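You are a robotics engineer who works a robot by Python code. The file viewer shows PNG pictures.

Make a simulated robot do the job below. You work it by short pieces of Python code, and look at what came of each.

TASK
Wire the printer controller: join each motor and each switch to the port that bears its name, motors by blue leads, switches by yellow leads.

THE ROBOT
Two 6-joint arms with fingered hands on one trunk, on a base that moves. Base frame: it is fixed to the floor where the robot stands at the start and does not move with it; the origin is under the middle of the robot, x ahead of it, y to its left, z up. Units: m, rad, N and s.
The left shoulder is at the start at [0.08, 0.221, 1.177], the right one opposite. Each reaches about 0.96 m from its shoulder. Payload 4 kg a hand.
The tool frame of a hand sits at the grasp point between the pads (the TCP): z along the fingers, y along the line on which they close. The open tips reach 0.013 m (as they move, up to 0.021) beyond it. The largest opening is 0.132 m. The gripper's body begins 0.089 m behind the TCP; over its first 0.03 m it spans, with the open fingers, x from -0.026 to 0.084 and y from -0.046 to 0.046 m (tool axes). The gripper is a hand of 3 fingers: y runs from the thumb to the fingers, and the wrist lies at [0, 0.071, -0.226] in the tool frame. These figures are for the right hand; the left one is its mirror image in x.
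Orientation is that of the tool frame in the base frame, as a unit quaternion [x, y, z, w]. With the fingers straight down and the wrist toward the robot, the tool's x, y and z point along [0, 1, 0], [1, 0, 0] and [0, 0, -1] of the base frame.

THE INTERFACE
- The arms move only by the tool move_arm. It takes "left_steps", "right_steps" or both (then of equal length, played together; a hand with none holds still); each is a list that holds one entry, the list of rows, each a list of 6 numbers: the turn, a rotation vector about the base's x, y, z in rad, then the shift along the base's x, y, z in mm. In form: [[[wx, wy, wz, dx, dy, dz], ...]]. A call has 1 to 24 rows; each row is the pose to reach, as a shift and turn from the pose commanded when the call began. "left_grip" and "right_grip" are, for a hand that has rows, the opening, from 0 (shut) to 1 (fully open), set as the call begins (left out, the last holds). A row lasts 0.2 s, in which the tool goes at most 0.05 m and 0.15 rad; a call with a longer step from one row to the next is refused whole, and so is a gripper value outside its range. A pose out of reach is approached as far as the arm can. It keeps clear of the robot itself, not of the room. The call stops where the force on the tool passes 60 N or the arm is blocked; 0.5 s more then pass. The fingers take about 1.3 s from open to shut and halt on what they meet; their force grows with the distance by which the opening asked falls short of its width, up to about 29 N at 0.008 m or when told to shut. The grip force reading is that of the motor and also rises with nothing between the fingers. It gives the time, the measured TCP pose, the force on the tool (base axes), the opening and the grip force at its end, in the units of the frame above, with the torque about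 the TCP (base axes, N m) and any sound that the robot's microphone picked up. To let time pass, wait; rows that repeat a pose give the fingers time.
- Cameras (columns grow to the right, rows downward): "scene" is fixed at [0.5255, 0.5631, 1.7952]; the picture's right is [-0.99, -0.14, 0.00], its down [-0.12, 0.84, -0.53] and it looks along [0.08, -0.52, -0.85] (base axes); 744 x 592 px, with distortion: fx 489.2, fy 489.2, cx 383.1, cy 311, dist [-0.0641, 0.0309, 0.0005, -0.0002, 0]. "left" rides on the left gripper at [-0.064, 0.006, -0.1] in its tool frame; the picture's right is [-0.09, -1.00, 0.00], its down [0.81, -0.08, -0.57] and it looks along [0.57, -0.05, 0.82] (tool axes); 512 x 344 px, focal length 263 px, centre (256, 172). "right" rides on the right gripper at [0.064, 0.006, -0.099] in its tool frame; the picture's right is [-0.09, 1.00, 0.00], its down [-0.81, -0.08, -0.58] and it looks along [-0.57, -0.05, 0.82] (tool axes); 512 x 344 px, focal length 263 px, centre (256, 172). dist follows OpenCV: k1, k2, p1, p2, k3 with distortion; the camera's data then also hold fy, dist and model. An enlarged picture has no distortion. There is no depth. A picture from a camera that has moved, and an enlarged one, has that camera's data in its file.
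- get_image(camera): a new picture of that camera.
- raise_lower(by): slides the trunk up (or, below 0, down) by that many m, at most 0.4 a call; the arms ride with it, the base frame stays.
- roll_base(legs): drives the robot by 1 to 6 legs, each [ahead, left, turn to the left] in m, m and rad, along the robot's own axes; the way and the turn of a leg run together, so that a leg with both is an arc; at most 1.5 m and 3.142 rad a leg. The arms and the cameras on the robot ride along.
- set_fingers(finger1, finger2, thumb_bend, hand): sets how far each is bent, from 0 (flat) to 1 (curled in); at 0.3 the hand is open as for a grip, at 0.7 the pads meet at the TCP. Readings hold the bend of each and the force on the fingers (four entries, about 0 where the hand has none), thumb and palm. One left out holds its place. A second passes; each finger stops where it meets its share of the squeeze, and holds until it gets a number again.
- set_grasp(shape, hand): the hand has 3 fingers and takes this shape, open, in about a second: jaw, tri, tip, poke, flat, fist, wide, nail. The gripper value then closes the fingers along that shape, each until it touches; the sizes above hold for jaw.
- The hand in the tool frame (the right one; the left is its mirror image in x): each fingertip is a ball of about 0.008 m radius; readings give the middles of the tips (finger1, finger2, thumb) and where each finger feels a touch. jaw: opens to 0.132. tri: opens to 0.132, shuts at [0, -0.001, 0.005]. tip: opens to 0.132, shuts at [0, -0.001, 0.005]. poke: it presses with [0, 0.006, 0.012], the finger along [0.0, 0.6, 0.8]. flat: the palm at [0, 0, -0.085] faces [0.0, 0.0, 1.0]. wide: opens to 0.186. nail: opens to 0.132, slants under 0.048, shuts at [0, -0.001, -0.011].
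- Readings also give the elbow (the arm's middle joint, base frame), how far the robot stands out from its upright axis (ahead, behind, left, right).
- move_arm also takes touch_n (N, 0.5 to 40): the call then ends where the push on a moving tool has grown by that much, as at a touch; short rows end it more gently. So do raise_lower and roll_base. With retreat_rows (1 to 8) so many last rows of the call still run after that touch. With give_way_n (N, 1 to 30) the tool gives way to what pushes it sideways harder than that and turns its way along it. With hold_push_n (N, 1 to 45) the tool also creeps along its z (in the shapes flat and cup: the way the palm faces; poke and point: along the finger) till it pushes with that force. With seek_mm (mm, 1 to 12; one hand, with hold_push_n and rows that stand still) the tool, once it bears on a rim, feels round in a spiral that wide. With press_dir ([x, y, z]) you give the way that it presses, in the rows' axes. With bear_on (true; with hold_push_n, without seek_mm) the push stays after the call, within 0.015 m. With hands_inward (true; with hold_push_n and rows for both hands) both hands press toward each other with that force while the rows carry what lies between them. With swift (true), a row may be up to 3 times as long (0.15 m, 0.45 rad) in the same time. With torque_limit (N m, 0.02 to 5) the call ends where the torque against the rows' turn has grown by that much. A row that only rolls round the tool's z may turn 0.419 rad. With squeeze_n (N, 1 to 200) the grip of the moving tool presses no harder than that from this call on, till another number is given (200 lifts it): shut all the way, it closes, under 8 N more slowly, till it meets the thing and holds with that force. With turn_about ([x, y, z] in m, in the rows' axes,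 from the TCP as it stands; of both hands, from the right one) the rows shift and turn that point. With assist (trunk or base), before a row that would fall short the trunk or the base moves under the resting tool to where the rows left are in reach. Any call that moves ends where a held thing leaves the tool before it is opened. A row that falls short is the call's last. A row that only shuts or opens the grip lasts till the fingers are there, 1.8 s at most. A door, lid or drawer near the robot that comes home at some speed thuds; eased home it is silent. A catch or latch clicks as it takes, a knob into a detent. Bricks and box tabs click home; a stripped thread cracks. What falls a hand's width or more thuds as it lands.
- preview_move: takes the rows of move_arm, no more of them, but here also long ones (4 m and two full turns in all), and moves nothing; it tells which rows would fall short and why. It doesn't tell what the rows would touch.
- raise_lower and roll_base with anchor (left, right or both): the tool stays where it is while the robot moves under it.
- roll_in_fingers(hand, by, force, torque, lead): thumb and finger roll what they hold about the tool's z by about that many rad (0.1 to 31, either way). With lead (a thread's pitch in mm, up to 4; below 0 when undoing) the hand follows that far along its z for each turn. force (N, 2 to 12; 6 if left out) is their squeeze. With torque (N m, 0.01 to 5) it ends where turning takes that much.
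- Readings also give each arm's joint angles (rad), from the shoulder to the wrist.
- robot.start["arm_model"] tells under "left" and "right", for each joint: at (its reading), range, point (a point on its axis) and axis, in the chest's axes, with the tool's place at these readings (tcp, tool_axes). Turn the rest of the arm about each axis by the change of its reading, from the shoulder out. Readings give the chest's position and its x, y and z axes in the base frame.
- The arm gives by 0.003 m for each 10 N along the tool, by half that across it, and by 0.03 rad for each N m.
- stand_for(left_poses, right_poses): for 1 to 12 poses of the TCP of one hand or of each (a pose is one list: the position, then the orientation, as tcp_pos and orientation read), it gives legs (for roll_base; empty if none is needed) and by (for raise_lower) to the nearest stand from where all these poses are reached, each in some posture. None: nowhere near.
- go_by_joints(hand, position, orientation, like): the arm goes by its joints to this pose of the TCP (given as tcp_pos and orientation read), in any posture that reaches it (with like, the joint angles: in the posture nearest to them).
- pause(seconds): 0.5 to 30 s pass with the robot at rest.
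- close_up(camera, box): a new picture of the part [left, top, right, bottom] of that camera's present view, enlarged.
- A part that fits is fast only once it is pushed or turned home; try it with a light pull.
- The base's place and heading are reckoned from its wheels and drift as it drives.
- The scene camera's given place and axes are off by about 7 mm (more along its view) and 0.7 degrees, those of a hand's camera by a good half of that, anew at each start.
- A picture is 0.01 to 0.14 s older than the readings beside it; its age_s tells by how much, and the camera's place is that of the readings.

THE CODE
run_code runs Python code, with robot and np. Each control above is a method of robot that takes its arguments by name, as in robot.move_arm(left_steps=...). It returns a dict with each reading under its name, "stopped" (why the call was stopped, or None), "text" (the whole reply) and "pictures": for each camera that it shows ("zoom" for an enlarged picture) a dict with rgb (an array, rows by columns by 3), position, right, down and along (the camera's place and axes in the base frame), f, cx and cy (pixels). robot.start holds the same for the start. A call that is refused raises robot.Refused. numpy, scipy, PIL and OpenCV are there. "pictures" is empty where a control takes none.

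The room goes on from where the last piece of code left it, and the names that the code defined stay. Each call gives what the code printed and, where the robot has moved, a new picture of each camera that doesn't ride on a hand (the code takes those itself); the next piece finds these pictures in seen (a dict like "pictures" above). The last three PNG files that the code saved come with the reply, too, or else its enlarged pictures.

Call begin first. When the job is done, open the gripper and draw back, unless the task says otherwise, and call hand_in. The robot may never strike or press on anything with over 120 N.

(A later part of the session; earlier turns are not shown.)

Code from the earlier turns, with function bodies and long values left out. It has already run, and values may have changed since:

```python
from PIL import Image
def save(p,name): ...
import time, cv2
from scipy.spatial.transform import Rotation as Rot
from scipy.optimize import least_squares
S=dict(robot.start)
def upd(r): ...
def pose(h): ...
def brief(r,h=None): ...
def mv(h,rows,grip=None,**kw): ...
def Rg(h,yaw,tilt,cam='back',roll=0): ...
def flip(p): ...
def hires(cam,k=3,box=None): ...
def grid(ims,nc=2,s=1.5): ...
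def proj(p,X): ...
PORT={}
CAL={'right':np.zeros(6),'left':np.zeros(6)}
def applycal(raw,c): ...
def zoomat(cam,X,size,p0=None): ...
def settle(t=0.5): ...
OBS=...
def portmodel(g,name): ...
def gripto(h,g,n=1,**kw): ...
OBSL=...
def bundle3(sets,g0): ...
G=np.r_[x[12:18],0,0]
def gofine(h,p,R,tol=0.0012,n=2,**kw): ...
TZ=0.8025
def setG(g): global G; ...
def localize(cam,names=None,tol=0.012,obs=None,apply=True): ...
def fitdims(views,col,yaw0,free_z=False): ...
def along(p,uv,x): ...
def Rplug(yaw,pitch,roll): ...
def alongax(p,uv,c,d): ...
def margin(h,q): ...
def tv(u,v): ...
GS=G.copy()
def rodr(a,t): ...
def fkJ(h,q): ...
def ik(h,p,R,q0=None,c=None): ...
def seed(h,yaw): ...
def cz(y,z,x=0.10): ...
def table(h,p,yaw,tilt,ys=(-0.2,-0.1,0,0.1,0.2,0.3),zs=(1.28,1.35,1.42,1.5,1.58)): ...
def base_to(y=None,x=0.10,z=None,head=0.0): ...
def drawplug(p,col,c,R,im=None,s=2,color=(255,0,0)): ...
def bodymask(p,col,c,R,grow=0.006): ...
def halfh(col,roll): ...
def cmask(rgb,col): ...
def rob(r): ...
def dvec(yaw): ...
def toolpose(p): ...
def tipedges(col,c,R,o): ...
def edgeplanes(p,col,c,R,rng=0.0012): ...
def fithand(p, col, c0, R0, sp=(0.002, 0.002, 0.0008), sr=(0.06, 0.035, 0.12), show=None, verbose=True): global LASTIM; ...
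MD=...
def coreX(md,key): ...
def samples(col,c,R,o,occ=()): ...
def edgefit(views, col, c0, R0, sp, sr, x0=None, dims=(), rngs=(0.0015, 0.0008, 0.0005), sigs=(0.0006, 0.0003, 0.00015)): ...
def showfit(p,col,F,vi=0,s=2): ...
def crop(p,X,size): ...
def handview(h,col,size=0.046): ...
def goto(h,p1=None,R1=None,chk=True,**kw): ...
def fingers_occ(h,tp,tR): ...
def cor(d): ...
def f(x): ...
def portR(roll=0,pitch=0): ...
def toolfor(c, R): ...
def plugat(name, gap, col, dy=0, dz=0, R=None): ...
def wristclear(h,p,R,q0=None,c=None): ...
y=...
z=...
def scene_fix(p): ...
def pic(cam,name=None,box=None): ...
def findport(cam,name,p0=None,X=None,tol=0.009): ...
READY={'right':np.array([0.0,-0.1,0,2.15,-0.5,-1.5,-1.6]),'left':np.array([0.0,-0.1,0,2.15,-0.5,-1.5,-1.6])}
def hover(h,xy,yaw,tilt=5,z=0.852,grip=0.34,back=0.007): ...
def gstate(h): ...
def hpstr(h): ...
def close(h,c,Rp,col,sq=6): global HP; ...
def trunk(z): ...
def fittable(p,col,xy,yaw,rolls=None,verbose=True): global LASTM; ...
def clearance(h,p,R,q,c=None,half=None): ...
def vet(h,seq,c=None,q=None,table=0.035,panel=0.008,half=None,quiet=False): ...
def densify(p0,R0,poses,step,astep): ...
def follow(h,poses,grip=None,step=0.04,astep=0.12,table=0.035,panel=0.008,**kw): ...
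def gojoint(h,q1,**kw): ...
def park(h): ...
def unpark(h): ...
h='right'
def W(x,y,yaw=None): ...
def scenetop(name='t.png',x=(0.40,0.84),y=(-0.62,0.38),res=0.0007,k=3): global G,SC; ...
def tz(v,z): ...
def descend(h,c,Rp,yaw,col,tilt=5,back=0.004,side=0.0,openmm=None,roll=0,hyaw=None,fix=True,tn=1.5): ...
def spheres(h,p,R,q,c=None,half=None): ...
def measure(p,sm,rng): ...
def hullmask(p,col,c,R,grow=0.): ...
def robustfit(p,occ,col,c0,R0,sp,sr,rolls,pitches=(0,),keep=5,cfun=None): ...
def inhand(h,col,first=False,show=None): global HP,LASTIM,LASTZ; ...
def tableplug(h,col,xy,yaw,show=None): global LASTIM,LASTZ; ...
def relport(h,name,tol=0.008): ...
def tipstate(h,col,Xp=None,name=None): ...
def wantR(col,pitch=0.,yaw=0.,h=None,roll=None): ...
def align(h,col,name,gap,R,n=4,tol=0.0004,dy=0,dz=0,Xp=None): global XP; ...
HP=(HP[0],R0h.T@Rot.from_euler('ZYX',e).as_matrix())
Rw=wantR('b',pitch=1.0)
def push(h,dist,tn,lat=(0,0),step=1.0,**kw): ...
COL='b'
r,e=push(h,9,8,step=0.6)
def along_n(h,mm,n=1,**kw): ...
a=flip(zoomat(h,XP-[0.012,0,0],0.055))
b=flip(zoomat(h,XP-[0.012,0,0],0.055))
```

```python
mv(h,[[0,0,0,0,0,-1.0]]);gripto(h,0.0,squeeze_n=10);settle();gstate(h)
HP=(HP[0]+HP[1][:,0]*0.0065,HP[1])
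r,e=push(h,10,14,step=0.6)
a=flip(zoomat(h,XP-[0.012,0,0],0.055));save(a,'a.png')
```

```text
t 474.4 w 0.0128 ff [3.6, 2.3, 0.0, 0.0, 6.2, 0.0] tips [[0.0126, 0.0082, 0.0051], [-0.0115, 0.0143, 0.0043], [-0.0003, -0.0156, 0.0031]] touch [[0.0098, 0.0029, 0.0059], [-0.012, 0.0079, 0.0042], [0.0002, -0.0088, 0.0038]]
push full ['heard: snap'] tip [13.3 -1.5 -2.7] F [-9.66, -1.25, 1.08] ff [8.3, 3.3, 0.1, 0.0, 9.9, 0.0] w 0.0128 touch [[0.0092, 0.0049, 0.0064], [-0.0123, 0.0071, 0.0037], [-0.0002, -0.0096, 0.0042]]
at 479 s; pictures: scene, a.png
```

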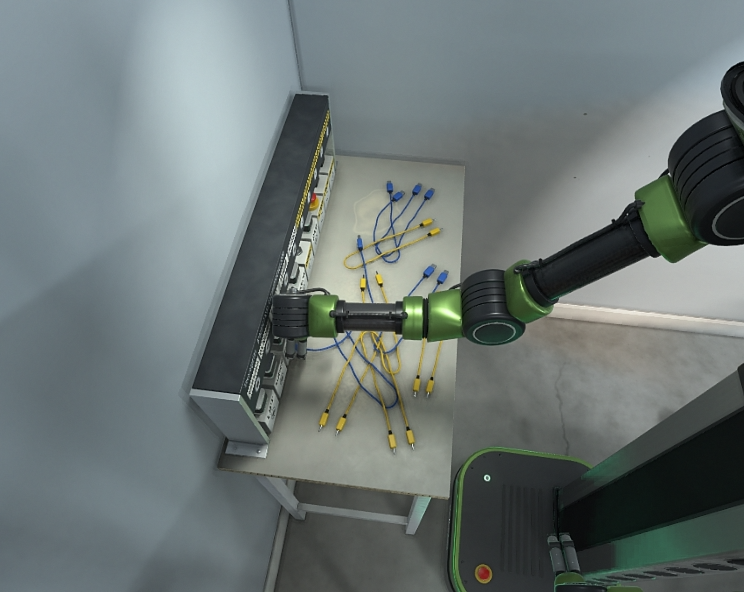

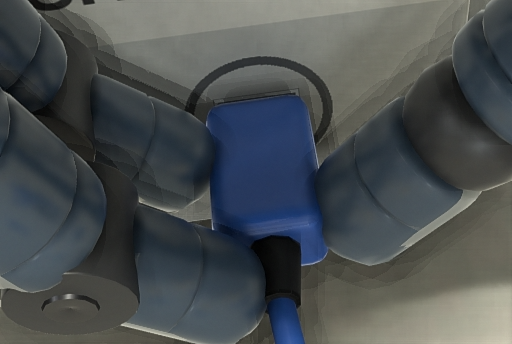

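```python
def pulltest(h):
    out=[]
    for i in range(8):
        along_n(h,-0.8);r=settle();f=np.array(S[h+'_mean force'])@portR()[:,0];out.append(round(f,1))
        if f>1.5:break
    print('pull',out);return out[-1]>1.5
pulltest(h)
gripto(h,28/132);settle()
tp,tR=pose(h)
goto(h,tp-tR[:,2]*0.03-portR()[:,0]*0.006,tR,step=0.008,quiet=True);settle()
def seated(h,col,name,show=None):
    # pose of a plug in its socket from the present view
    p0=pic(h);tp,tR=toolpose(p0);c0,R0=plugat(name,-0.0133,col)
    zz=flip(zoomat(h,c0,0.055,p0));global LASTIM;LASTIM=cv2.resize(zz['rgb'],None,fx=1.5,fy=1.5)
    if show:Image.fromarray(LASTIM).save(show)
seated(h,'b','lSHOULDER');a=LASTIM
follow(h,[([0.73,0.16,0.89],Rg(h,-40,15))],grip=0.6,table=0.02);settle()
seated(h,'b','lSHOULDER');Image.fromarray(grid([a,LASTIM],2,1)).save('a.png')
```

```text
pull [np.float64(-9.3), np.float64(-7.7), np.float64(-6.1), np.float64(-3.9), np.float64(-3.5), np.float64(-1.7), np.float64(-1.3), np.float64(2.3)]
Traceback (most recent call last):
  File "code74", line 18, in <module>
    follow(h,[([0.73,0.16,0.89],Rg(h,-40,15))],grip=0.6,table=0.02);settle()
    ~~~~~~^^^^^^^^^^^^^^^^^^^^^^^^^^^^^^^^^^^^^^^^^^^^^^^^^^^^^^^^^
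  File "code61", line 39, in follow
    vet(h,seq,table=table,panel=panel,half=None if grip is None else max(grip*.066,S[h+'_width']/2)+.008)
    ~~~^^^^^^^^^^^^^^^^^^^^^^^^^^^^^^^^^^^^^^^^^^^^^^^^^^^^^^^^^^^^^^^^^^^^^^^^^^^^^^^^^^^^^^^^^^^^^^^^^^
  File "code61", line 23, in vet
    if e>0.003 or np.abs(q1-q).max()>0.7: raise RuntimeError('unreachable %s %s e=%.4f q=%s'%(h,p.round(3),e,q1.round(2)))
                                          ^^^^^^^^^^^^^^^^^^^^^^^^^^^^^^^^^^^^^^^^^^^^^^^^^^^^^^^^^^^^^^^^^^^^^^^^^^^^^^^^
RuntimeError: unreachable right [0.735 0.149 0.886] e=0.0050 q=[-0.28  0.55  0.    1.11 -0.66 -2.01 -0.8 ]
at 490 s; pictures: scene, 1024_zoom.png
```

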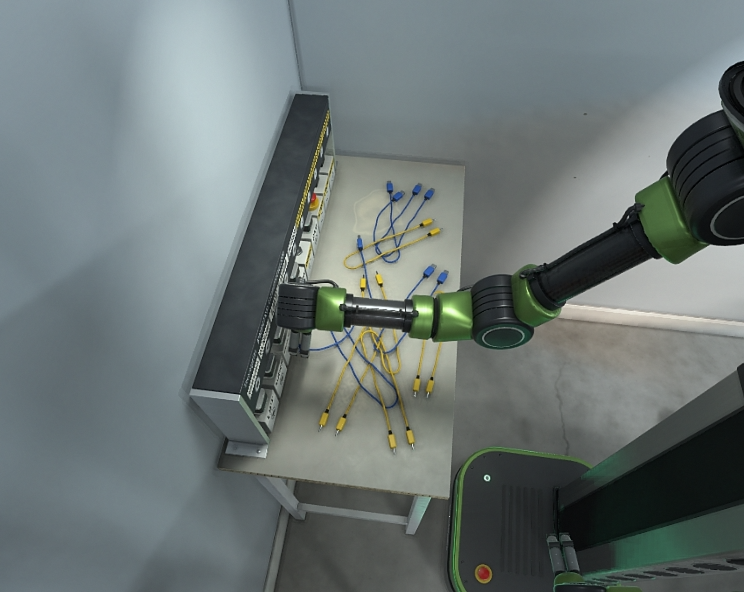

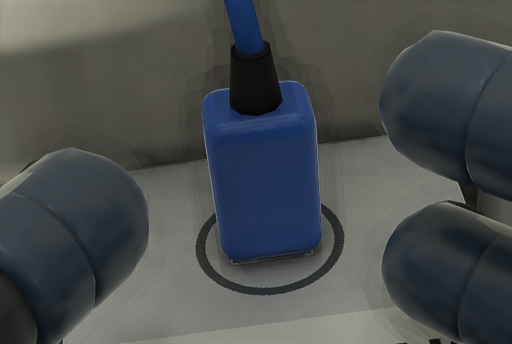

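```python
follow(h,[([0.745,0.08,0.885],Rg(h,20,10)),([0.74,0.02,0.87],Rg(h,65,15))],table=0.02,panel=0.004);settle()
seated(h,'b','lSHOULDER','b.png')
follow(h,[([0.66,0.02,0.95],Rg(h,30,15))],table=0.02,panel=0.004)
park(h)
scenetop('a.png')
```

```text
at 504 s; pictures: scene, b.png, a.png
```

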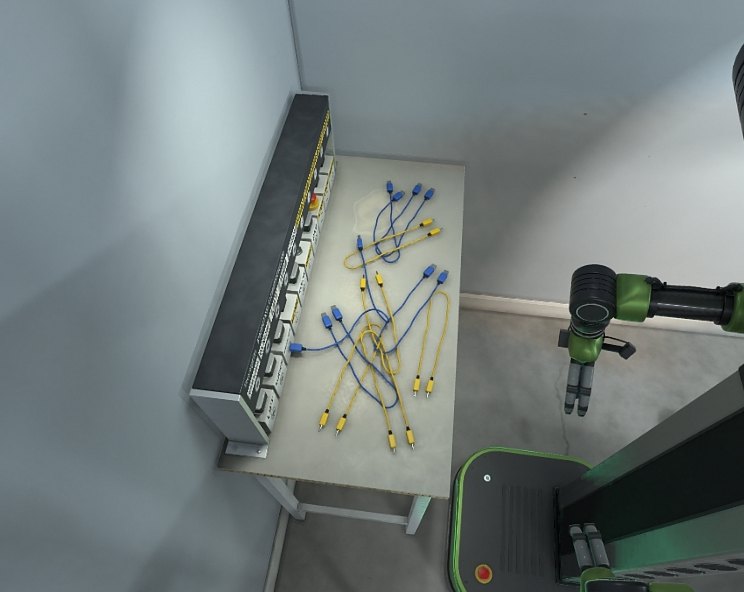

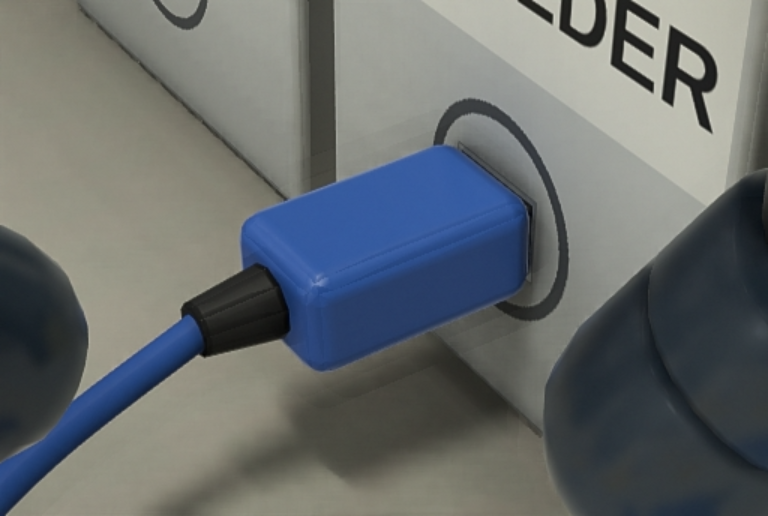

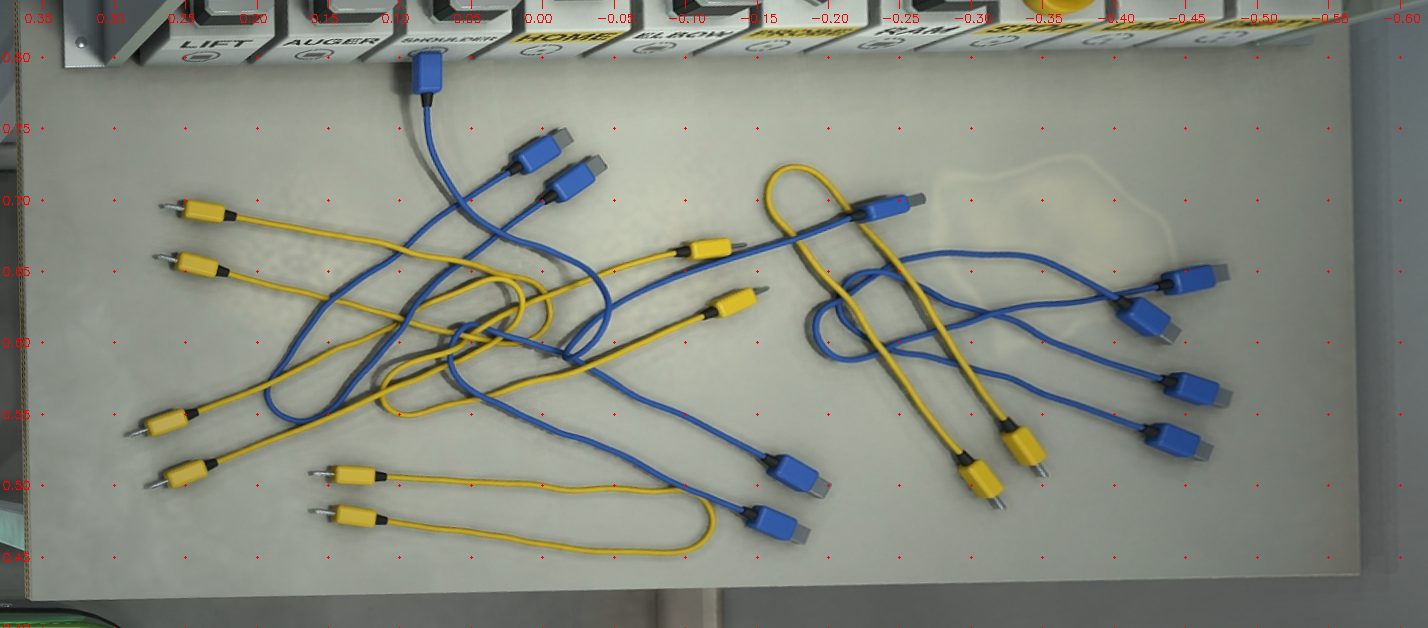

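```python
def lean(R,b): return Rot.from_euler('y',-b,degrees=True).as_matrix()@R
def plan(h,poses,yaws=None,score=None,ys=None,zs=None,x=0.10,verbose=True):
    by,bz=S['robot x, y, heading'][1],S['chest position'][2];best=None
    ys=ys if ys is not None else np.r_[by,np.arange(-0.21,0.5,0.05)];zs=zs if zs is not None else np.r_[bz,np.arange(1.30,1.585,0.04)]
    for y in ys:
        for z in zs:
            c=cz(y,z,x);q=seed(h,yaws);m=9
            for p,R in poses:
                q,e=ik(h,p,R,q,c)
                if e>1e-3 or q[5]>0:m=-9;break
                m=min(m,margin(h,q),q[1]+0.55)
            if m<0.03:continue
            s=min(m,0.35)-0.25*abs(y-by)-0.1*abs(z-bz)-0.03*(y!=by)-0.01*(z!=bz)+(score(q,c) if score else 0)
            if best is None or s>best[0]:best=(s,y,z,m,q)
    if best is None: raise RuntimeError('no stance')
    if verbose:print('stance y %.2f z %.2f margin %.2f'%best[1:4],best[4].round(2))
    return best[1],best[2]
def roll_to(y,anchor=None,x=0.10):
    bx,by,bh=S['robot x, y, heading'];tgt=W(x,y-0)[0]; d=np.array([tgt-bx,y-by]);c,s=np.cos(bh),np.sin(bh)
    if abs(d[1])<0.012:return
    kw=dict(anchor=anchor) if anchor else {}
    r=upd(robot.roll_base(legs=[[float(c*d[0]+s*d[1]),float(-s*d[0]+c*d[1]),float(G[2]-GS[2]-bh)]],**kw))
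    if r['stopped']:brief(r);raise RuntimeError('roll stopped')
    settle()
def stance(h,y,z):
    # move base and trunk under the resting hand, in an order that keeps it in reach
    p,R=pose(h);by,bz=S['robot x, y, heading'][1],S['chest position'][2];bx=S['chest position'][0]
    def ok(path):
        q=np.array(S[h+'_joint angles']);m=9
        for (y0,z0),(y1,z1) in zip(path,path[1:]):
            for k in np.linspace(.2,1,5):
                q,e=ik(h,p,R,q,cz(y0+(y1-y0)*k,z0+(z1-z0)*k,bx));m=min(m,margin(h,q) if e<1e-3 else -9)
        return m
    opts=[[(by,bz),(y,bz),(y,z)],[(by,bz),(by,z),(y,z)]]+[[(by,bz),(by,zm),(y,zm),(y,z)] for zm in(1.42,1.5)]
    ms=[min(ok(o),0.15)-0.01*len(o) for o in opts];o=opts[int(np.argmax(ms))]
    if max(ms)<-0.02: raise RuntimeError('stance path out of reach')
    for (y0,z0),(y1,z1) in zip(o,o[1:]):
        if abs(y1-y0)>0.012: roll_to(y1,h)
        if abs(z1-z0)>0.008:
            r=upd(robot.raise_lower(by=float(z1-S['chest position'][2]),anchor=h))
            if r['stopped']:brief(r);raise RuntimeError('trunk stopped')
    settle()
def turnto(h,p,yaw,tilt=5,yaw0=None,b=None,**kw):
    # go to p with heading yaw by way of a leaning hand, through the joint range's own direction
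    p0,R0=pose(h)
    if yaw0 is None: yaw0=handyaw(h)
    n=int(abs(yaw-yaw0)/20)+1;E=R0@Rg(h,yaw0,0).T;w0=Rot.from_matrix(E).as_rotvec();w1=Rot.from_matrix(Rg(h,yaw,tilt)@Rg(h,yaw,0).T).as_rotvec();err=None
    for b in ((0,12,24,36) if b is None else (b,)):
        ps=[(p0+(np.array(p)-p0)*k/n,lean(Rot.from_rotvec(w0+(w1-w0)*k/n).as_matrix()@Rg(h,yaw0+(yaw-yaw0)*k/n,0),b*min(1,1.6*np.sin(np.pi*k/n)))) for k in range(1,n+1)]
        try:
            _,mm,_=vet(h,densify(p0,R0,ps,0.04,0.12),table=kw.get('table',.035),panel=kw.get('panel',.008))
        except RuntimeError as e: err=e;continue
        return follow(h,ps,**kw)
    raise err
def handyaw(h):
    R=pose(h)[1];s=1 if h=='right' else -1;y=R[:,1]*s;a=np.degrees(np.arctan2(y[1],y[0]))-90
    est=-s*np.degrees(S[h+'_joint angles'][6]+1.3)
    return a+360*np.round((est-a)/360)
def look(h,y=None):
    # quick re-localisation on the sockets that are in view
    settle();names=[n for n in PORT if n not in DONE and abs(PORT[n][1]-pose(h)[0][1])<0.26]
    return localize(h,names)
DONE=['lSHOULDER']
def ready(h,y,z,p=None):
    # empty hand: from wherever to a pose above the table, with the base at y
    o='left' if h=='right' else 'right'
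    if pose(o)[0][0]>0.36: park(o)
    if pose(h)[0][0]>0.36:
        if S['chest position'][2]<1.52:trunk(1.53)
        gojoint(h,READY[h],grip=0.4)
    roll_to(y);unpark(h)
    sy=y+(-0.22 if h=='right' else 0.22)
    follow(h,[([0.64,np.clip(sy,-0.38,0.3),1.03],Rg(h,0,28))],grip=1.0 if h=='left' or sy>-0.36 else 0.9);look(h)
def approach(h,col,xy,yaw,tilt=5,hyaw=None,move=True):
    xw=np.array(xy);xy,yaw_=W(*xw,yaw);hy=yaw_ if hyaw is None else hyaw
    ps=[(np.r_[xy,z],Rg(h,hy,tilt)) for z in(0.815,0.86,0.90)]
    y,z=plan(h,ps,hy)
    if move: ready(h,y,z)
    xy,yaw_=W(*xw,yaw);gripto(h,0.36)
    if move:
        zt=S['chest position'][2]
        turnto(h,np.r_[xy,0.93+max(0,zt-z)],hy,tilt) if zt>z else (stance(h,S['robot x, y, heading'][1],z),turnto(h,np.r_[xy,0.93],hy,tilt))
        trunk(z)
    else:
        stance(h,y,z);turnto(h,np.r_[xy,0.90],hy,tilt)
    follow(h,[(np.r_[xy,0.855]-0.003*dvec(hy),Rg(h,hy,tilt))],table=0.02,panel=0.003);settle()
    return tableplug(h,col,xy,yaw_)
h='right';COL='y'
c,Rp,yw=approach(h,'y',(0.532,-0.337),-147)
Image.fromarray(LASTIM).save('a.png')
F=edgefit([(LASTZ,())],'y',c,Rp,(.002,.002,.0002),(.1,.005,.05),dims=('L','W','H','r','t','w','b0','b1'));print(F['q'],{k:round(float(v)*1000,2) for k,v in F['dims'].items()})
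```

```text
stance y -0.21 z 1.58 margin 0.19 [-0.1   0.11  0.    1.31  0.59 -1.82  1.15]
loc 8 ports; d [-0.0011  0.002   0.0011  0.0001 -0.0013  0.0004  0.0008] med res mm 0.018
table fit q 0.83 out 0.000 [ 0.5289 -0.3418  0.8087] yaw,pitch(down),roll [-143.7    1.1    6.8]
0.8824515345687348 {'L': 26.34, 'W': 11.78, 'H': 12.13, 'r': 0.92, 't': 27.65, 'w': 2.99, 'b0': 4.04, 'b1': 2.76}
at 526 s; pictures: scene, a.png
```

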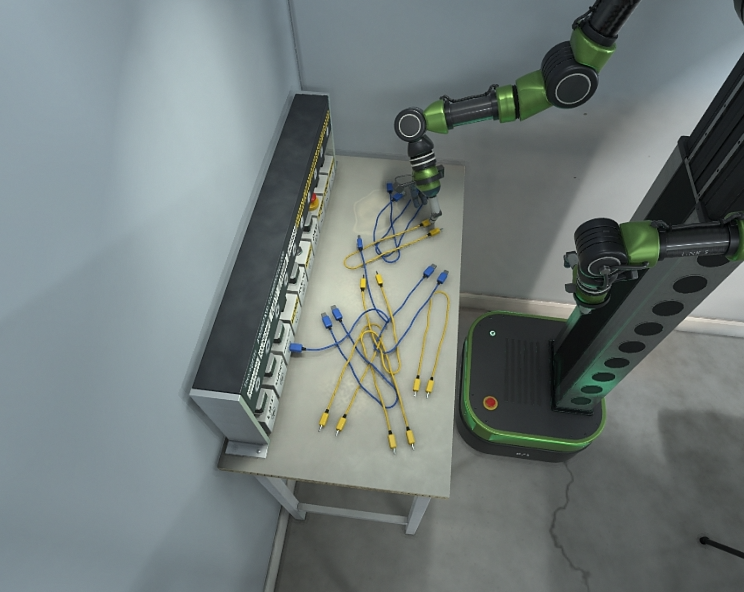

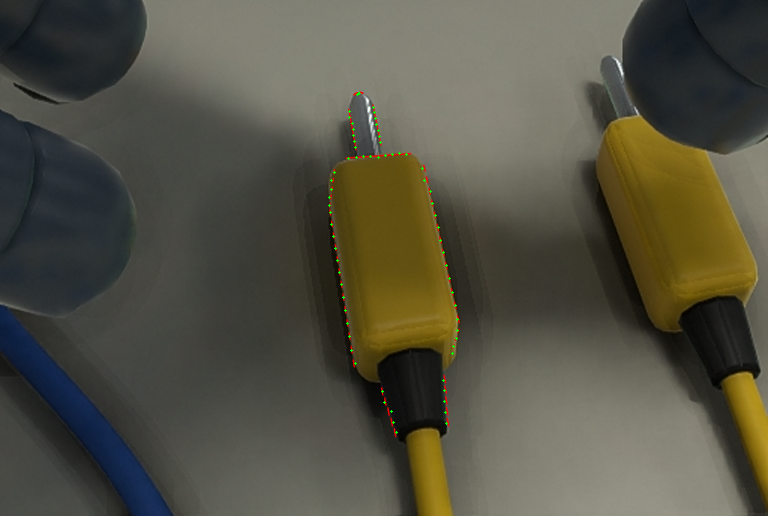

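```python
MD['y'].update(L=.027,W=.012,H=.012,r=.0017,t=.0276,w=.0034,b0=.0041,b1=.0029)
def grasp(h,col,c,Rp,yw,tilt=4.5,back=0.001,sq=6,**kw):
    global HP,COL
    COL=col
    gripto(h,kw.get('openmm',26 if col=='b' else 23)/132)
    descend(h,c,Rp,yw,col,tilt=tilt,back=back,tn=2.5,**kw)
    a=flip(zoomat(h,c,0.05))
    if pose(h)[0][2]-TZ>0.0185+0.015*abs(np.sin(np.radians(kw.get('roll',0)))): save(a,'a.png');raise RuntimeError('stopped high')
    gripto(h,0.0,squeeze_n=sq);settle();gstate(h)
    tp,tR=pose(h);cl=tR.T@(c-tp);cl[1]=0;e=Rot.from_matrix(Rp).as_euler('ZYX')
    HP=(cl,tR.T@Rplug(np.radians(handyaw(h)),0,(e[2]+np.radians(kw.get('roll',0)))*.5))
    mv(h,[[0,0,0,0,0,3*k] for k in range(1,7)]);settle();gstate(h)
    inhand(h,col,first=True)
    Image.fromarray(grid([cv2.resize(a['rgb'],None,fx=1.5,fy=1.5),LASTIM],2,1)).save('a.png')
grasp(h,'y',c,Rp,yw)
```

```text
down: err [-0.5  1.1] z-TZ 12.4 F [0.01, -0.09, -0.03] [0.3, 0.0, 0.0, 0.0, 0.0, 0.0] touched
t 541.1 w 0.0094 ff [3.4, 3.2, 0.1, 0.1, 6.1, 0.0] tips [[0.0122, 0.0129, 0.0052], [-0.0115, 0.0124, 0.0054], [0.0, -0.0132, 0.0034]] touch [[0.012, 0.0071, 0.0051], [-0.0102, 0.0061, 0.0045], [-0.0001, -0.0073, 0.0045]]
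t 543.2 w 0.0094 ff [2.9, 3.2, 0.0, 0.0, 6.1, 0.0] tips [[0.0122, 0.0129, 0.0052], [-0.0115, 0.0124, 0.0054], [0.0, -0.0132, 0.0034]] touch [[0.0108, 0.0068, 0.005], [-0.0112, 0.0059, 0.0049], [-0.0003, -0.0078, 0.0038]]
q 0.73 n 55 out 0.001 in hand: fwd,left,up [-0.8 -0.6 -5.7] yaw -1.9 pitch(down) 4.4 roll 3.4
at 543 s; pictures: scene, a.png
```

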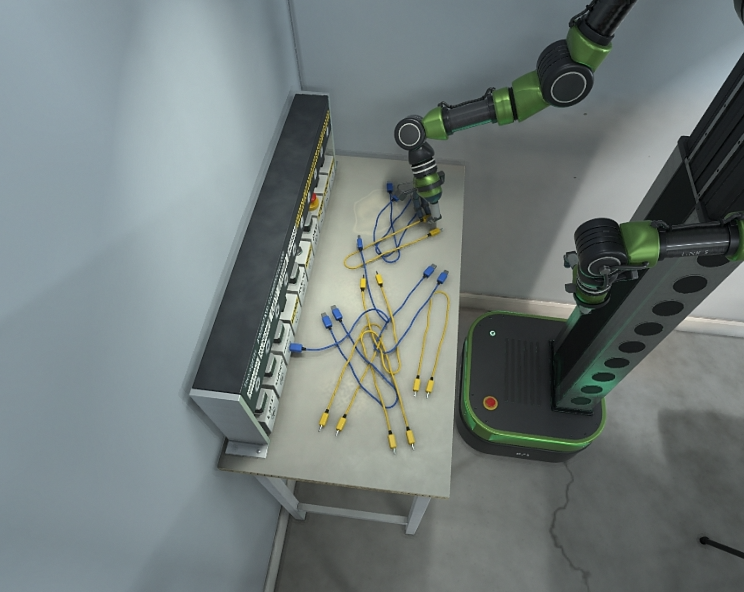

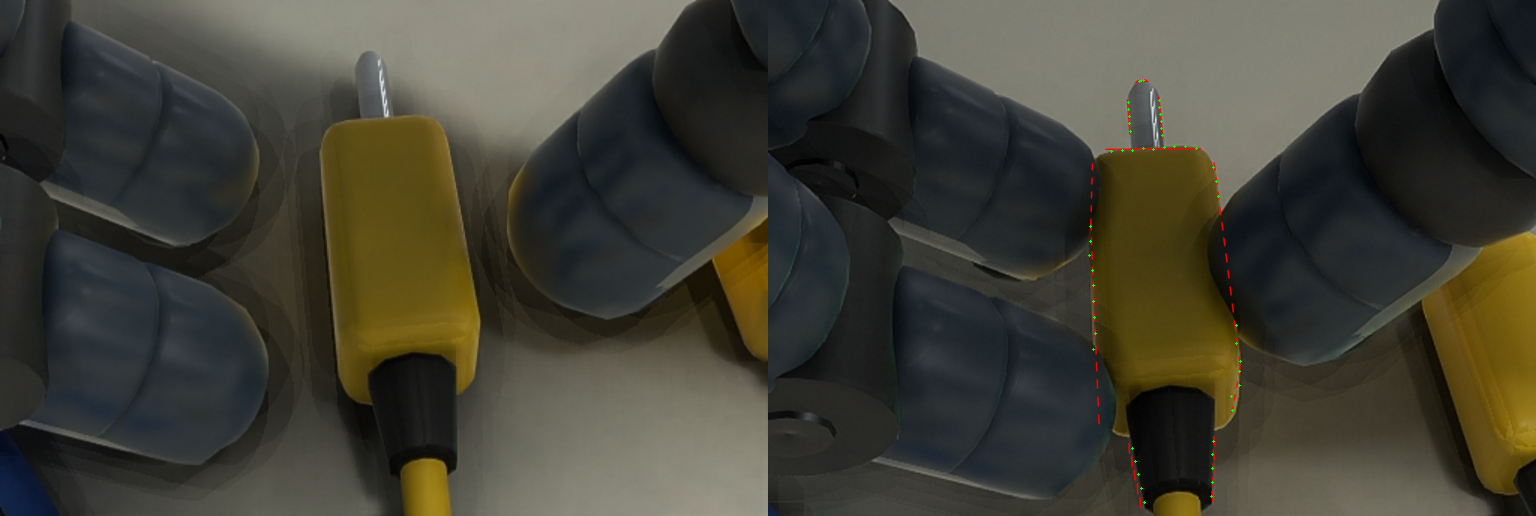

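```python
def insplan(h,col,name,pitch=-1.0,roll=0,**kw):
    Rw=wantR(col,pitch=pitch,h=h,roll=roll)
    ps=[toolfor(*plugat(name,g,col,dz=dz,R=Rw)) for g,dz in((0.06,0.04),(0.012,0),(-0.008,0))]
    def sc(q,c):
        if name[0]=='u':return 0
        w=wristclear(h,*ps[-1],q,c)['wrist'];return 20*min(w-0.008,0)
    y,z=plan(h,ps,0,sc,**kw);print(wristclear(h,*ps[-1],seed(h,0),cz(y,z)))
    return Rw,y,z
def prealign(h,col,name,Rw,stand=None):
    global XP
    p1,R1=toolfor(*plugat(name,0.05,col,dz=0.03 if name[0]=='l' else 0.01,R=Rw));follow(h,[(p1,R1)],table=0.02,step=0.015,astep=0.08);settle()
    if stand: stance(h,*stand)
    look(h);inhand(h,col)
    Rw=Rplug(G[2],*[-1,1]*Rot.from_matrix(Rw).as_euler('ZYX')[1:])
    p1,R1=toolfor(*plugat(name,0.016,col,R=Rw));follow(h,[(p1,R1)],table=0.008,panel=0.003,step=0.01,astep=0.06);settle()
    inhand(h,col);align(h,col,name,0.011,Rw,n=1,Xp=PORT[name].copy());inhand(h,col)
    e=align(h,col,name,0.011,Rw,n=2,tol=0.0006,Xp=XP)
    return e,Rw
follow(h,[([0.54,-0.345,0.88],pose(h)[1])],table=0.01,step=0.015)
turnto(h,[0.60,-0.42,0.93],-60,5,step=0.02,astep=0.1);turnto(h,[0.69,-0.44,0.93],0,8,step=0.02,astep=0.1);settle();gstate(h)
Rw,y,z=insplan(h,'y','lEMPTY')
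stance(h,y,z)
e,Rw=prealign(h,'y','lEMPTY',Rw)
Image.fromarray(grid([flip(hires(h,2,[64,43,448,301]))['rgb'],LASTIM],2,1)).save('a.png')
```

```text
Traceback (most recent call last):
  File "code78", line 21, in <module>
    turnto(h,[0.60,-0.42,0.93],-60,5,step=0.02,astep=0.1);turnto(h,[0.69,-0.44,0.93],0,8,step=0.02,astep=0.1);settle();gstate(h)
    ~~~~~~^^^^^^^^^^^^^^^^^^^^^^^^^^^^^^^^^^^^^^^^^^^^^^^
  File "code76", line 55, in turnto
    raise err
  File "code76", line 52, in turnto
    _,mm,_=vet(h,densify(p0,R0,ps,0.04,0.12),table=kw.get('table',.035),panel=kw.get('panel',.008))
           ~~~^^^^^^^^^^^^^^^^^^^^^^^^^^^^^^^^^^^^^^^^^^^^^^^^^^^^^^^^^^^^^^^^^^^^^^^^^^^^^^^^^^^^^
  File "code61", line 23, in vet
    if e>0.003 or np.abs(q1-q).max()>0.7: raise RuntimeError('unreachable %s %s e=%.4f q=%s'%(h,p.round(3),e,q1.round(2)))
                                          ^^^^^^^^^^^^^^^^^^^^^^^^^^^^^^^^^^^^^^^^^^^^^^^^^^^^^^^^^^^^^^^^^^^^^^^^^^^^^^^^
RuntimeError: unreachable right [ 0.598 -0.418  0.928] e=0.0087 q=[-0.14  0.23  0.    1.26 -0.32 -2.01 -0.36]
at 545 s; pictures: scene
```

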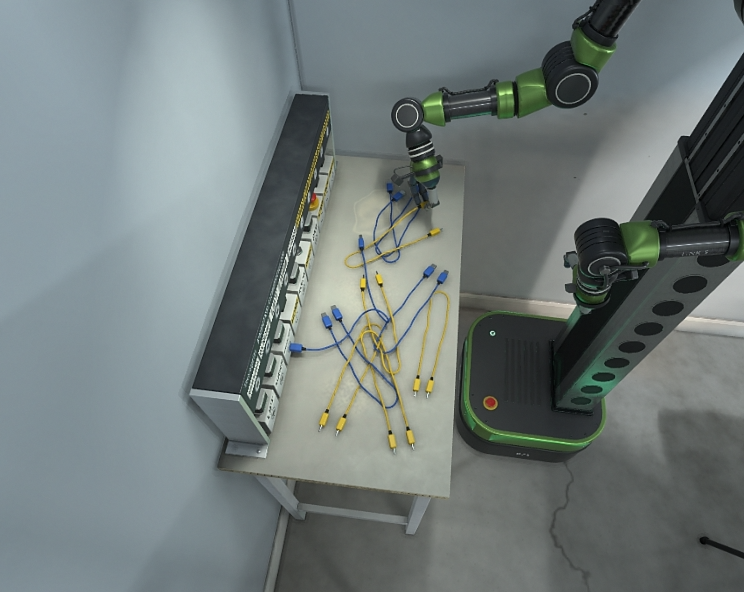

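```python
turnto(h,[0.67,-0.43,0.93],0,8,step=0.02,astep=0.1);settle();gstate(h)
Rw,y,z=insplan(h,'y','lEMPTY')
stance(h,y,z)
e,Rw=prealign(h,'y','lEMPTY',Rw)
Image.fromarray(grid([flip(hires(h,2,[64,43,448,301]))['rgb'],LASTIM],2,1)).save('a.png')
```

```text
t 553.2 w 0.0093 ff [3.3, 3.1, 0.1, 0.0, 6.2, 0.0] tips [[0.0122, 0.0129, 0.0052], [-0.0115, 0.0124, 0.0054], [0.0, -0.0132, 0.0034]] touch [[0.0107, 0.0071, 0.0048], [-0.0115, 0.0054, 0.0053], [0.0009, -0.0066, 0.0044]]
stance y -0.16 z 1.38 margin 0.35 [ 0.02  0.64  0.    0.91 -0.7  -1.46 -1.57]
{'e': np.float64(0.0), 'm': np.float64(0.54), 'wrist': np.float64(-0.0026), 'wz': np.float64(1.058), 'palm': np.float64(-0.0013), 'q': array([ 0.02,  0.64,  0.  ,  0.91, -0.7 , -1.46, -1.57])}
loc 2 ports; d [ 0.0007 -0.0004 -0.0005  0.0013  0.     -0.     -0.    ] med res mm 0.001
q 0.66 n 64 out 0.000 in hand: fwd,left,up [-1.3 -0.9 -4.5] yaw -3.9 pitch(down) 1.9 roll -2.5
q 0.69 n 63 out 0.000 in hand: fwd,left,up [-1.7 -0.9 -4.2] yaw -3.1 pitch(down) 2.6 roll 2.9
  seen [ 0.  -0.6  0.4] tip rel [-15.1   2.    0.8] ypr [0.8 1.7 8.7]
  seen [ 0.  -2.3 -1.1] tip rel [-11.4   1.1   1. ] ypr [0.  1.2 3.3]
q 0.74 n 60 out 0.000 in hand: fwd,left,up [-2.  -0.7 -4.1] yaw -3.2 pitch(down) 3.5 roll 2.8
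  seen [ 0.  -2.4 -1.2] tip rel [-11.9   1.1   0.6] ypr [-0.   2.   3.3]
  seen [ 0.  -0.9 -0.6] tip rel [-10.8  -0.2  -1.6] ypr [0.1 1.1 3.5]
  seen [ 0.  -1.1  1.5] tip rel [-9.  -0.5 -1.9] ypr [-0.1  0.6  3.1]
at 570 s; pictures: scene, a.png
```

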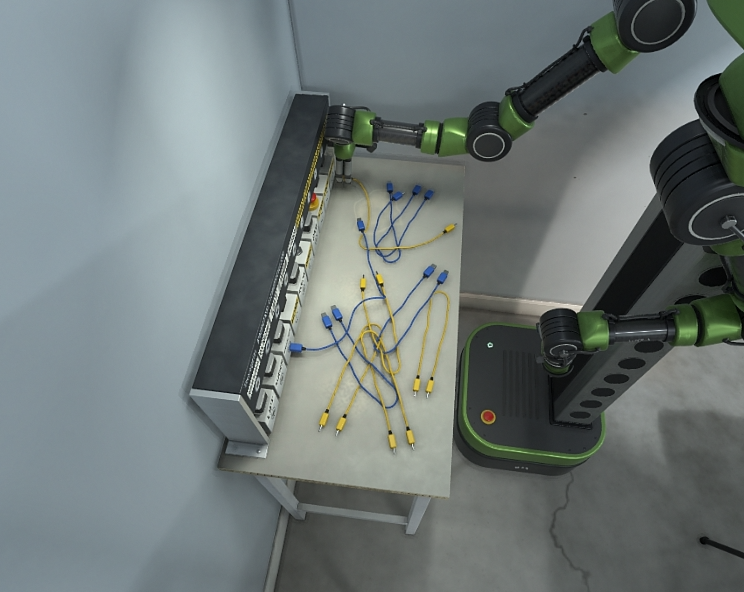

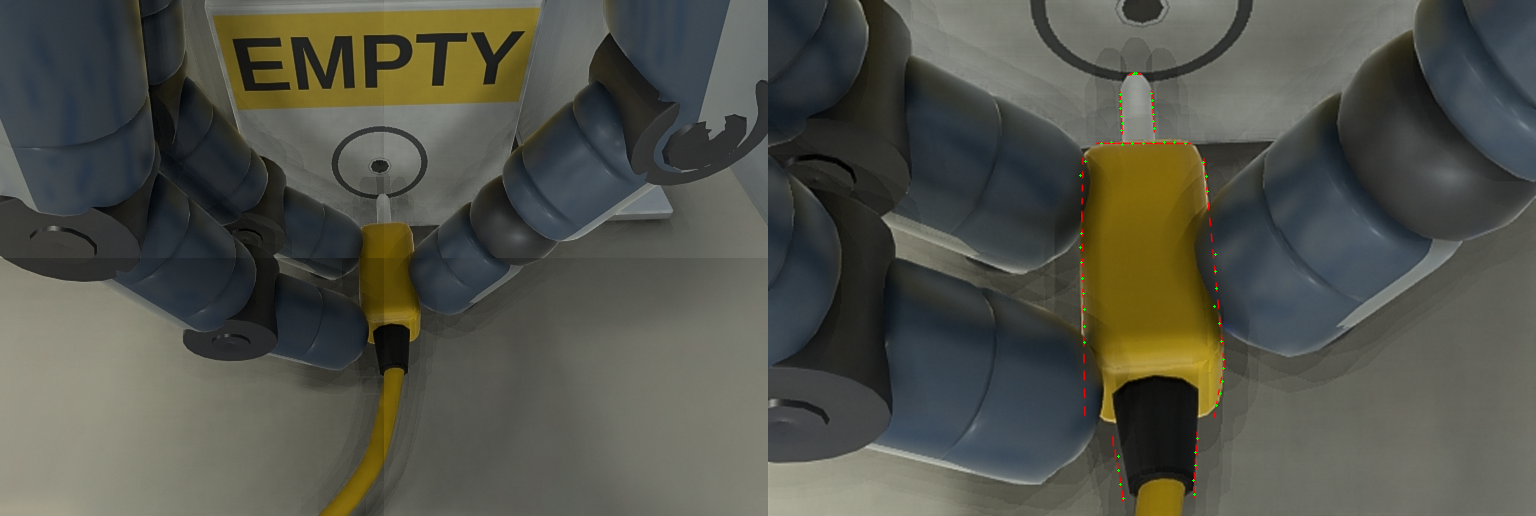

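```python
def ringfit(im,upper,c0=(199.5,199.5),r0=None):
    g=cv2.GaussianBlur(im.astype(np.float32).mean(2),(0,0),1.5);c=np.array(c0,float)
    r=r0 or (133. if upper else 125.5);rr=None
    for rng in(14,6):
        th=np.linspace(0,2*np.pi,180,endpoint=False);ss=np.arange(-rng-12,rng+12.1,0.5)
        X=(c[0]+np.cos(th)[:,None]*(r+ss)).astype(np.float32);Y=(c[1]+np.sin(th)[:,None]*(r+ss)).astype(np.float32)
        pr=np.log(cv2.remap(g,X,Y,cv2.INTER_LINEAR,borderMode=cv2.BORDER_REPLICATE)+3);k=20
        if upper: resp=pr[:,k-6:-k-6]-pr[:,k+6:len(ss)-k+6]
        else: resp=np.minimum(pr[:,:-2*k],pr[:,2*k:])-(pr[:,k-6:-k-6]+pr[:,k:-k]+pr[:,k+6:len(ss)-k+6])/3
        j=resp.argmax(1);ok=resp.max(1)>0.25;s2=ss[k:-k]
        wgt=np.maximum(resp-0.6*resp.max(1,keepdims=True),0)*(np.abs(s2[None]-s2[j][:,None])<6);off=(wgt*s2).sum(1)/np.maximum(wgt.sum(1),1e-9)
        P=np.c_[c[0]+np.cos(th)*(r+off),c[1]+np.sin(th)*(r+off)][ok]
        if len(P)<50:return None
        s=least_squares(lambda x:np.linalg.norm(P-x[:2],axis=1)-x[2],np.r_[c,r],loss='cauchy',f_scale=1.0);c=s.x[:2];r=s.x[2]
    n=int((np.abs(s.fun)<2).sum())
    return (c,r,n) if n>55 else None
# ring sizes from the calibration views (true range known from the bundle fit)
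RS={'u':[],'l':[]}
for o in OBS+OBSL:
    F=ringfit(o['im'],o['name'][0]=='u',c0=(199.5-(o['X']-(PORT[o['name']]))[1]*0,199.5))
for cam,obs in(('right',OBS),('left',OBSL)):
    for o in obs:
        g=cv2.GaussianBlur(o['im'].astype(np.float32).mean(2),(0,0),8)[120:280,120:280];j=np.unravel_index(g.argmin(),g.shape)
        F=ringfit(o['im'],o['name'][0]=='u',c0=(j[1]+120,j[0]+120))
        if F is None:continue
        pos,Rc=applycal(o['raw'],CAL[cam]);Xt=portmodel(np.array([.8042,-.1452,.0209,.078,.9786,.8265,0,0]),o['name'])
        RS[o['name'][0]].append(F[1]*np.linalg.norm(Xt-pos)/np.linalg.norm(o['X']-o['o']))
for k in RS:print(k,len(RS[k]),np.median(RS[k]),np.std(RS[k]))
o=findport(h,'lEMPTY');print(ringfit(o['im'],False));Image.fromarray(o['im']).save('a.png')
```

```text
u 43 130.06929789926687 0.8594132384955355
l 73 117.68323182007755 1.132125005085539
(array([210.632 , 180.3393]), np.float64(117.17471580726777), 172)
at 570 s; pictures: a.png
```

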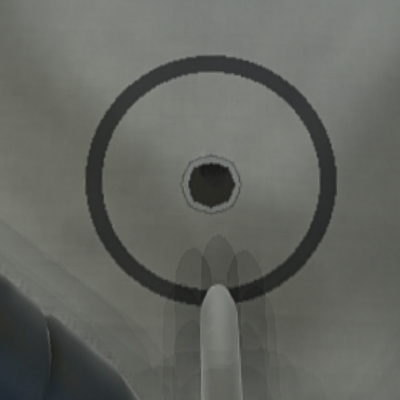

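```python
RTRUE={'u':130.07,'l':117.68}
def relport(h,name,tol=0.008):
    o=findport(h,name,tol=tol)
    if o is None:return None
    d=portR().T@(o['X']-PORT[name]);F=ringfit(o['im'],name[0]=='u',c0=(199.5-d[1]*1e4,199.5-d[2]*1e4),r0=RTRUE[name[0]])
    k=0 if F is None else np.clip(RTRUE[name[0]]/F[1]-1,-0.02,0.02)*0.6
    return o['X']+(o['X']-o['o'])*k
HP0=None
def inhand(h,col,first=False,show=None):
    global HP,HP0,LASTIM,LASTZ
    if first: HP0=HP
    zz,c0,R0,occ,tp,tR=handview(h,col,0.05);LASTZ=zz
    # depth and pitch stay anchored to the grip on the table
    Rh=Rg(h,0,0);e=Rot.from_matrix(Rh@HP[1]).as_euler('ZYX');e0=Rot.from_matrix(Rh@HP0[1]).as_euler('ZYX');e[1]=0.5*(e[1]+e0[1])
    R0=tR@Rh.T@Rot.from_euler('ZYX',e).as_matrix()
    ray_=c0-zz['position'];dz=0.6*(HP0[0][2]-HP[0][2]);c0=c0+ray_*dz/(ray_@tR[:,2])
    if first: F=robustfit(zz,occ,col,c0,R0,(.003,.002,.0005),(.2 if col=='b' else .6,.05,.15),(-.25,-.12,0,.12,.25) if col=='b' else(-.6,-.3,-.15,0,.15,.3,.6),(-.08,0,.08),keep=8)
    else: F=robustfit(zz,occ,col,c0,R0,(.0015,.001,.0004),(.08 if col=='b' else .25,.04,.06),(-.06,0,.06) if col=='b' else(-.15,0,.15),(-.05,0,.05),keep=5)
    HP=(tR.T@(F['c']-tp),tR.T@F['R'])
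    print('q %.2f out %.3f'%(F['q'],F['out']),hpstr(h));LASTIM=showfit(zz,col,F,s=1.5)
    if show:Image.fromarray(LASTIM).save(show)
    return F
Rh=Rg(h,0,0);HP0=(Rh.T@np.array([0,-.0006,-.0058]),Rh.T@Rot.from_euler('y',4.4,degrees=True).as_matrix())
inhand(h,'y');inhand(h,'y')
Rw=wantR('y',pitch=2.5,h=h,roll=5);print(wristclear(h,*toolfor(*plugat('lEMPTY',-0.008,'y',R=Rw))))
e=align(h,'y','lEMPTY',0.010,Rw,n=3,tol=0.0006,Xp=XP)
r,e=push(h,20,4,lat=-e[1:]*1000*0.7)
save(flip(zoomat(h,XP-[0.012,0,0],0.05)),'a.png')
```

```text
q 0.75 out 0.000 in hand: fwd,left,up [-1.3 -0.7 -5. ] yaw -3.2 pitch(down) 3.0 roll 3.2
q 0.76 out 0.000 in hand: fwd,left,up [-1.1 -0.7 -5.2] yaw -3.2 pitch(down) 3.0 roll 3.5
{'e': np.float64(0.0), 'm': np.float64(0.57), 'wrist': np.float64(0.0049), 'wz': np.float64(1.06), 'palm': np.float64(0.0029), 'q': array([ 0.05,  0.59,  0.  ,  1.  , -0.61, -1.44, -1.62])}
  seen [ 0.3 -1.1  1.3] tip rel [-8.3 -0.4 -2.5] ypr [-0.   0.1  3.8]
  seen [-0.6 -0.8  0. ] tip rel [-10.5   0.1   1. ] ypr [-0.1 -2.4  8.7]
  seen [-0.5 -1.7 -1.1] tip rel [-10.4  -0.1  -0.1] ypr [-0.1 -2.3  8.8]
push stop [] tip [2.5 1.3 2.8] F [-0.29, -0.03, 0.42] ff [3.2, 3.6, 0.0, 0.1, 6.6, 0.1] w 0.0094 touch [[0.011, 0.0081, 0.0051], [-0.011, 0.0064, 0.0047], [-0.0003, -0.0056, 0.0034]]
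at 576 s; pictures: scene, a.png
```

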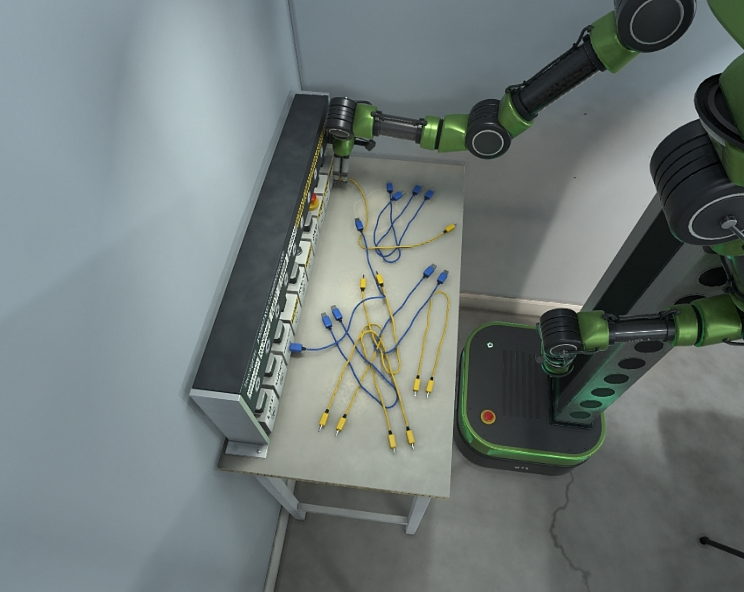

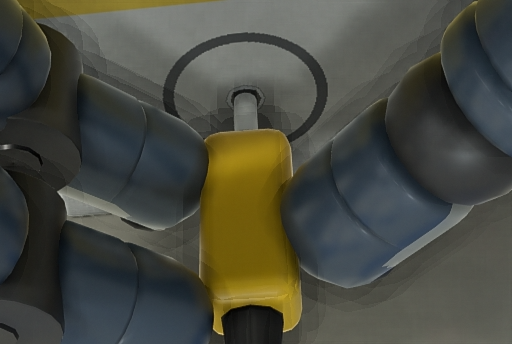

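```python
gripto(h,0.0,squeeze_n=10)
r,e=push(h,9,7,step=0.6)
save(flip(zoomat(h,XP-[0.012,0,0],0.05)),'a.png')
```

```text
push stop [] tip [5.3 1.2 3. ] F [-4.29, -0.13, 1.4] ff [5.9, 5.4, 0.0, 0.0, 10.7, 0.0] w 0.0096 touch [[0.0109, 0.0071, 0.0056], [-0.011, 0.006, 0.005], [-0.0004, -0.0063, 0.0031]]
at 581 s; pictures: scene, a.png
```

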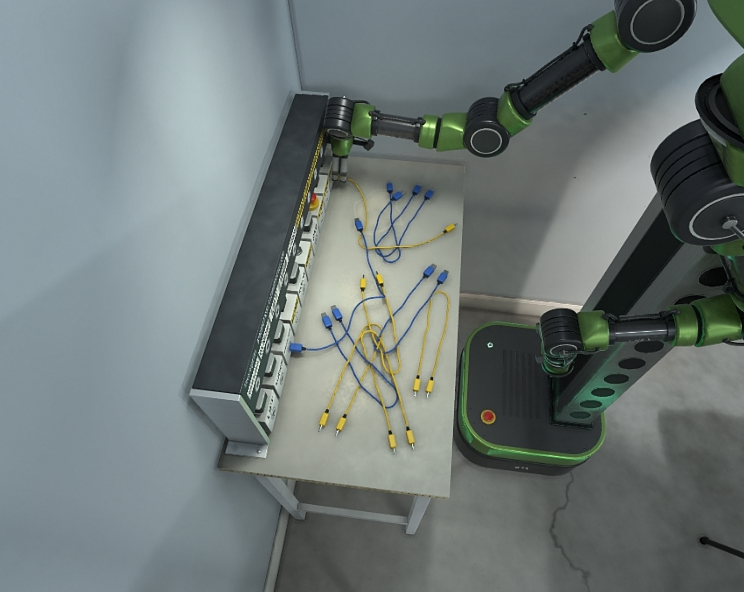

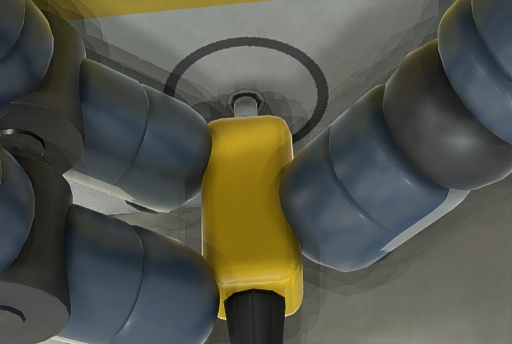

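```python
r,e=push(h,4,8,step=0.4)
gripto(h,17/132);along_n(h,-3.5,2);settle()
a=flip(zoomat(h,XP-[0.012,0,0],0.055))
along_n(h,-5,3);settle();gstate(h);print(tipstate(h,'y',XP)[0])
b=flip(zoomat(h,XP-[0.012,0,0],0.055))
Image.fromarray(grid([a['rgb'],b['rgb']],2,1.5)).save('a.png')
```

```text
push full [] tip [5.3 0.9 4.4] F [-8.79, -0.22, 1.25] ff [5.9, 5.3, 0.1, 0.0, 11.2, 0.1] w 0.0096 touch [[0.0117, 0.0071, 0.0052], [-0.012, 0.0064, 0.0044], [-0.0006, -0.007, 0.0038]]
t 588.7 w 0.016 ff [0.0, 0.0, 0.0, 0.0, 0.1, 0.0] tips [[0.0119, 0.0166, 0.0056], [-0.0118, 0.0156, 0.0048], [0.0003, -0.0191, 0.0038]] touch [[0.0117, 0.0071, 0.0052], [-0.012, 0.0064, 0.0044], [-0.0006, -0.007, 0.0038]]
[0.0003 0.0026 0.0022]
at 589 s; pictures: scene, a.png
```

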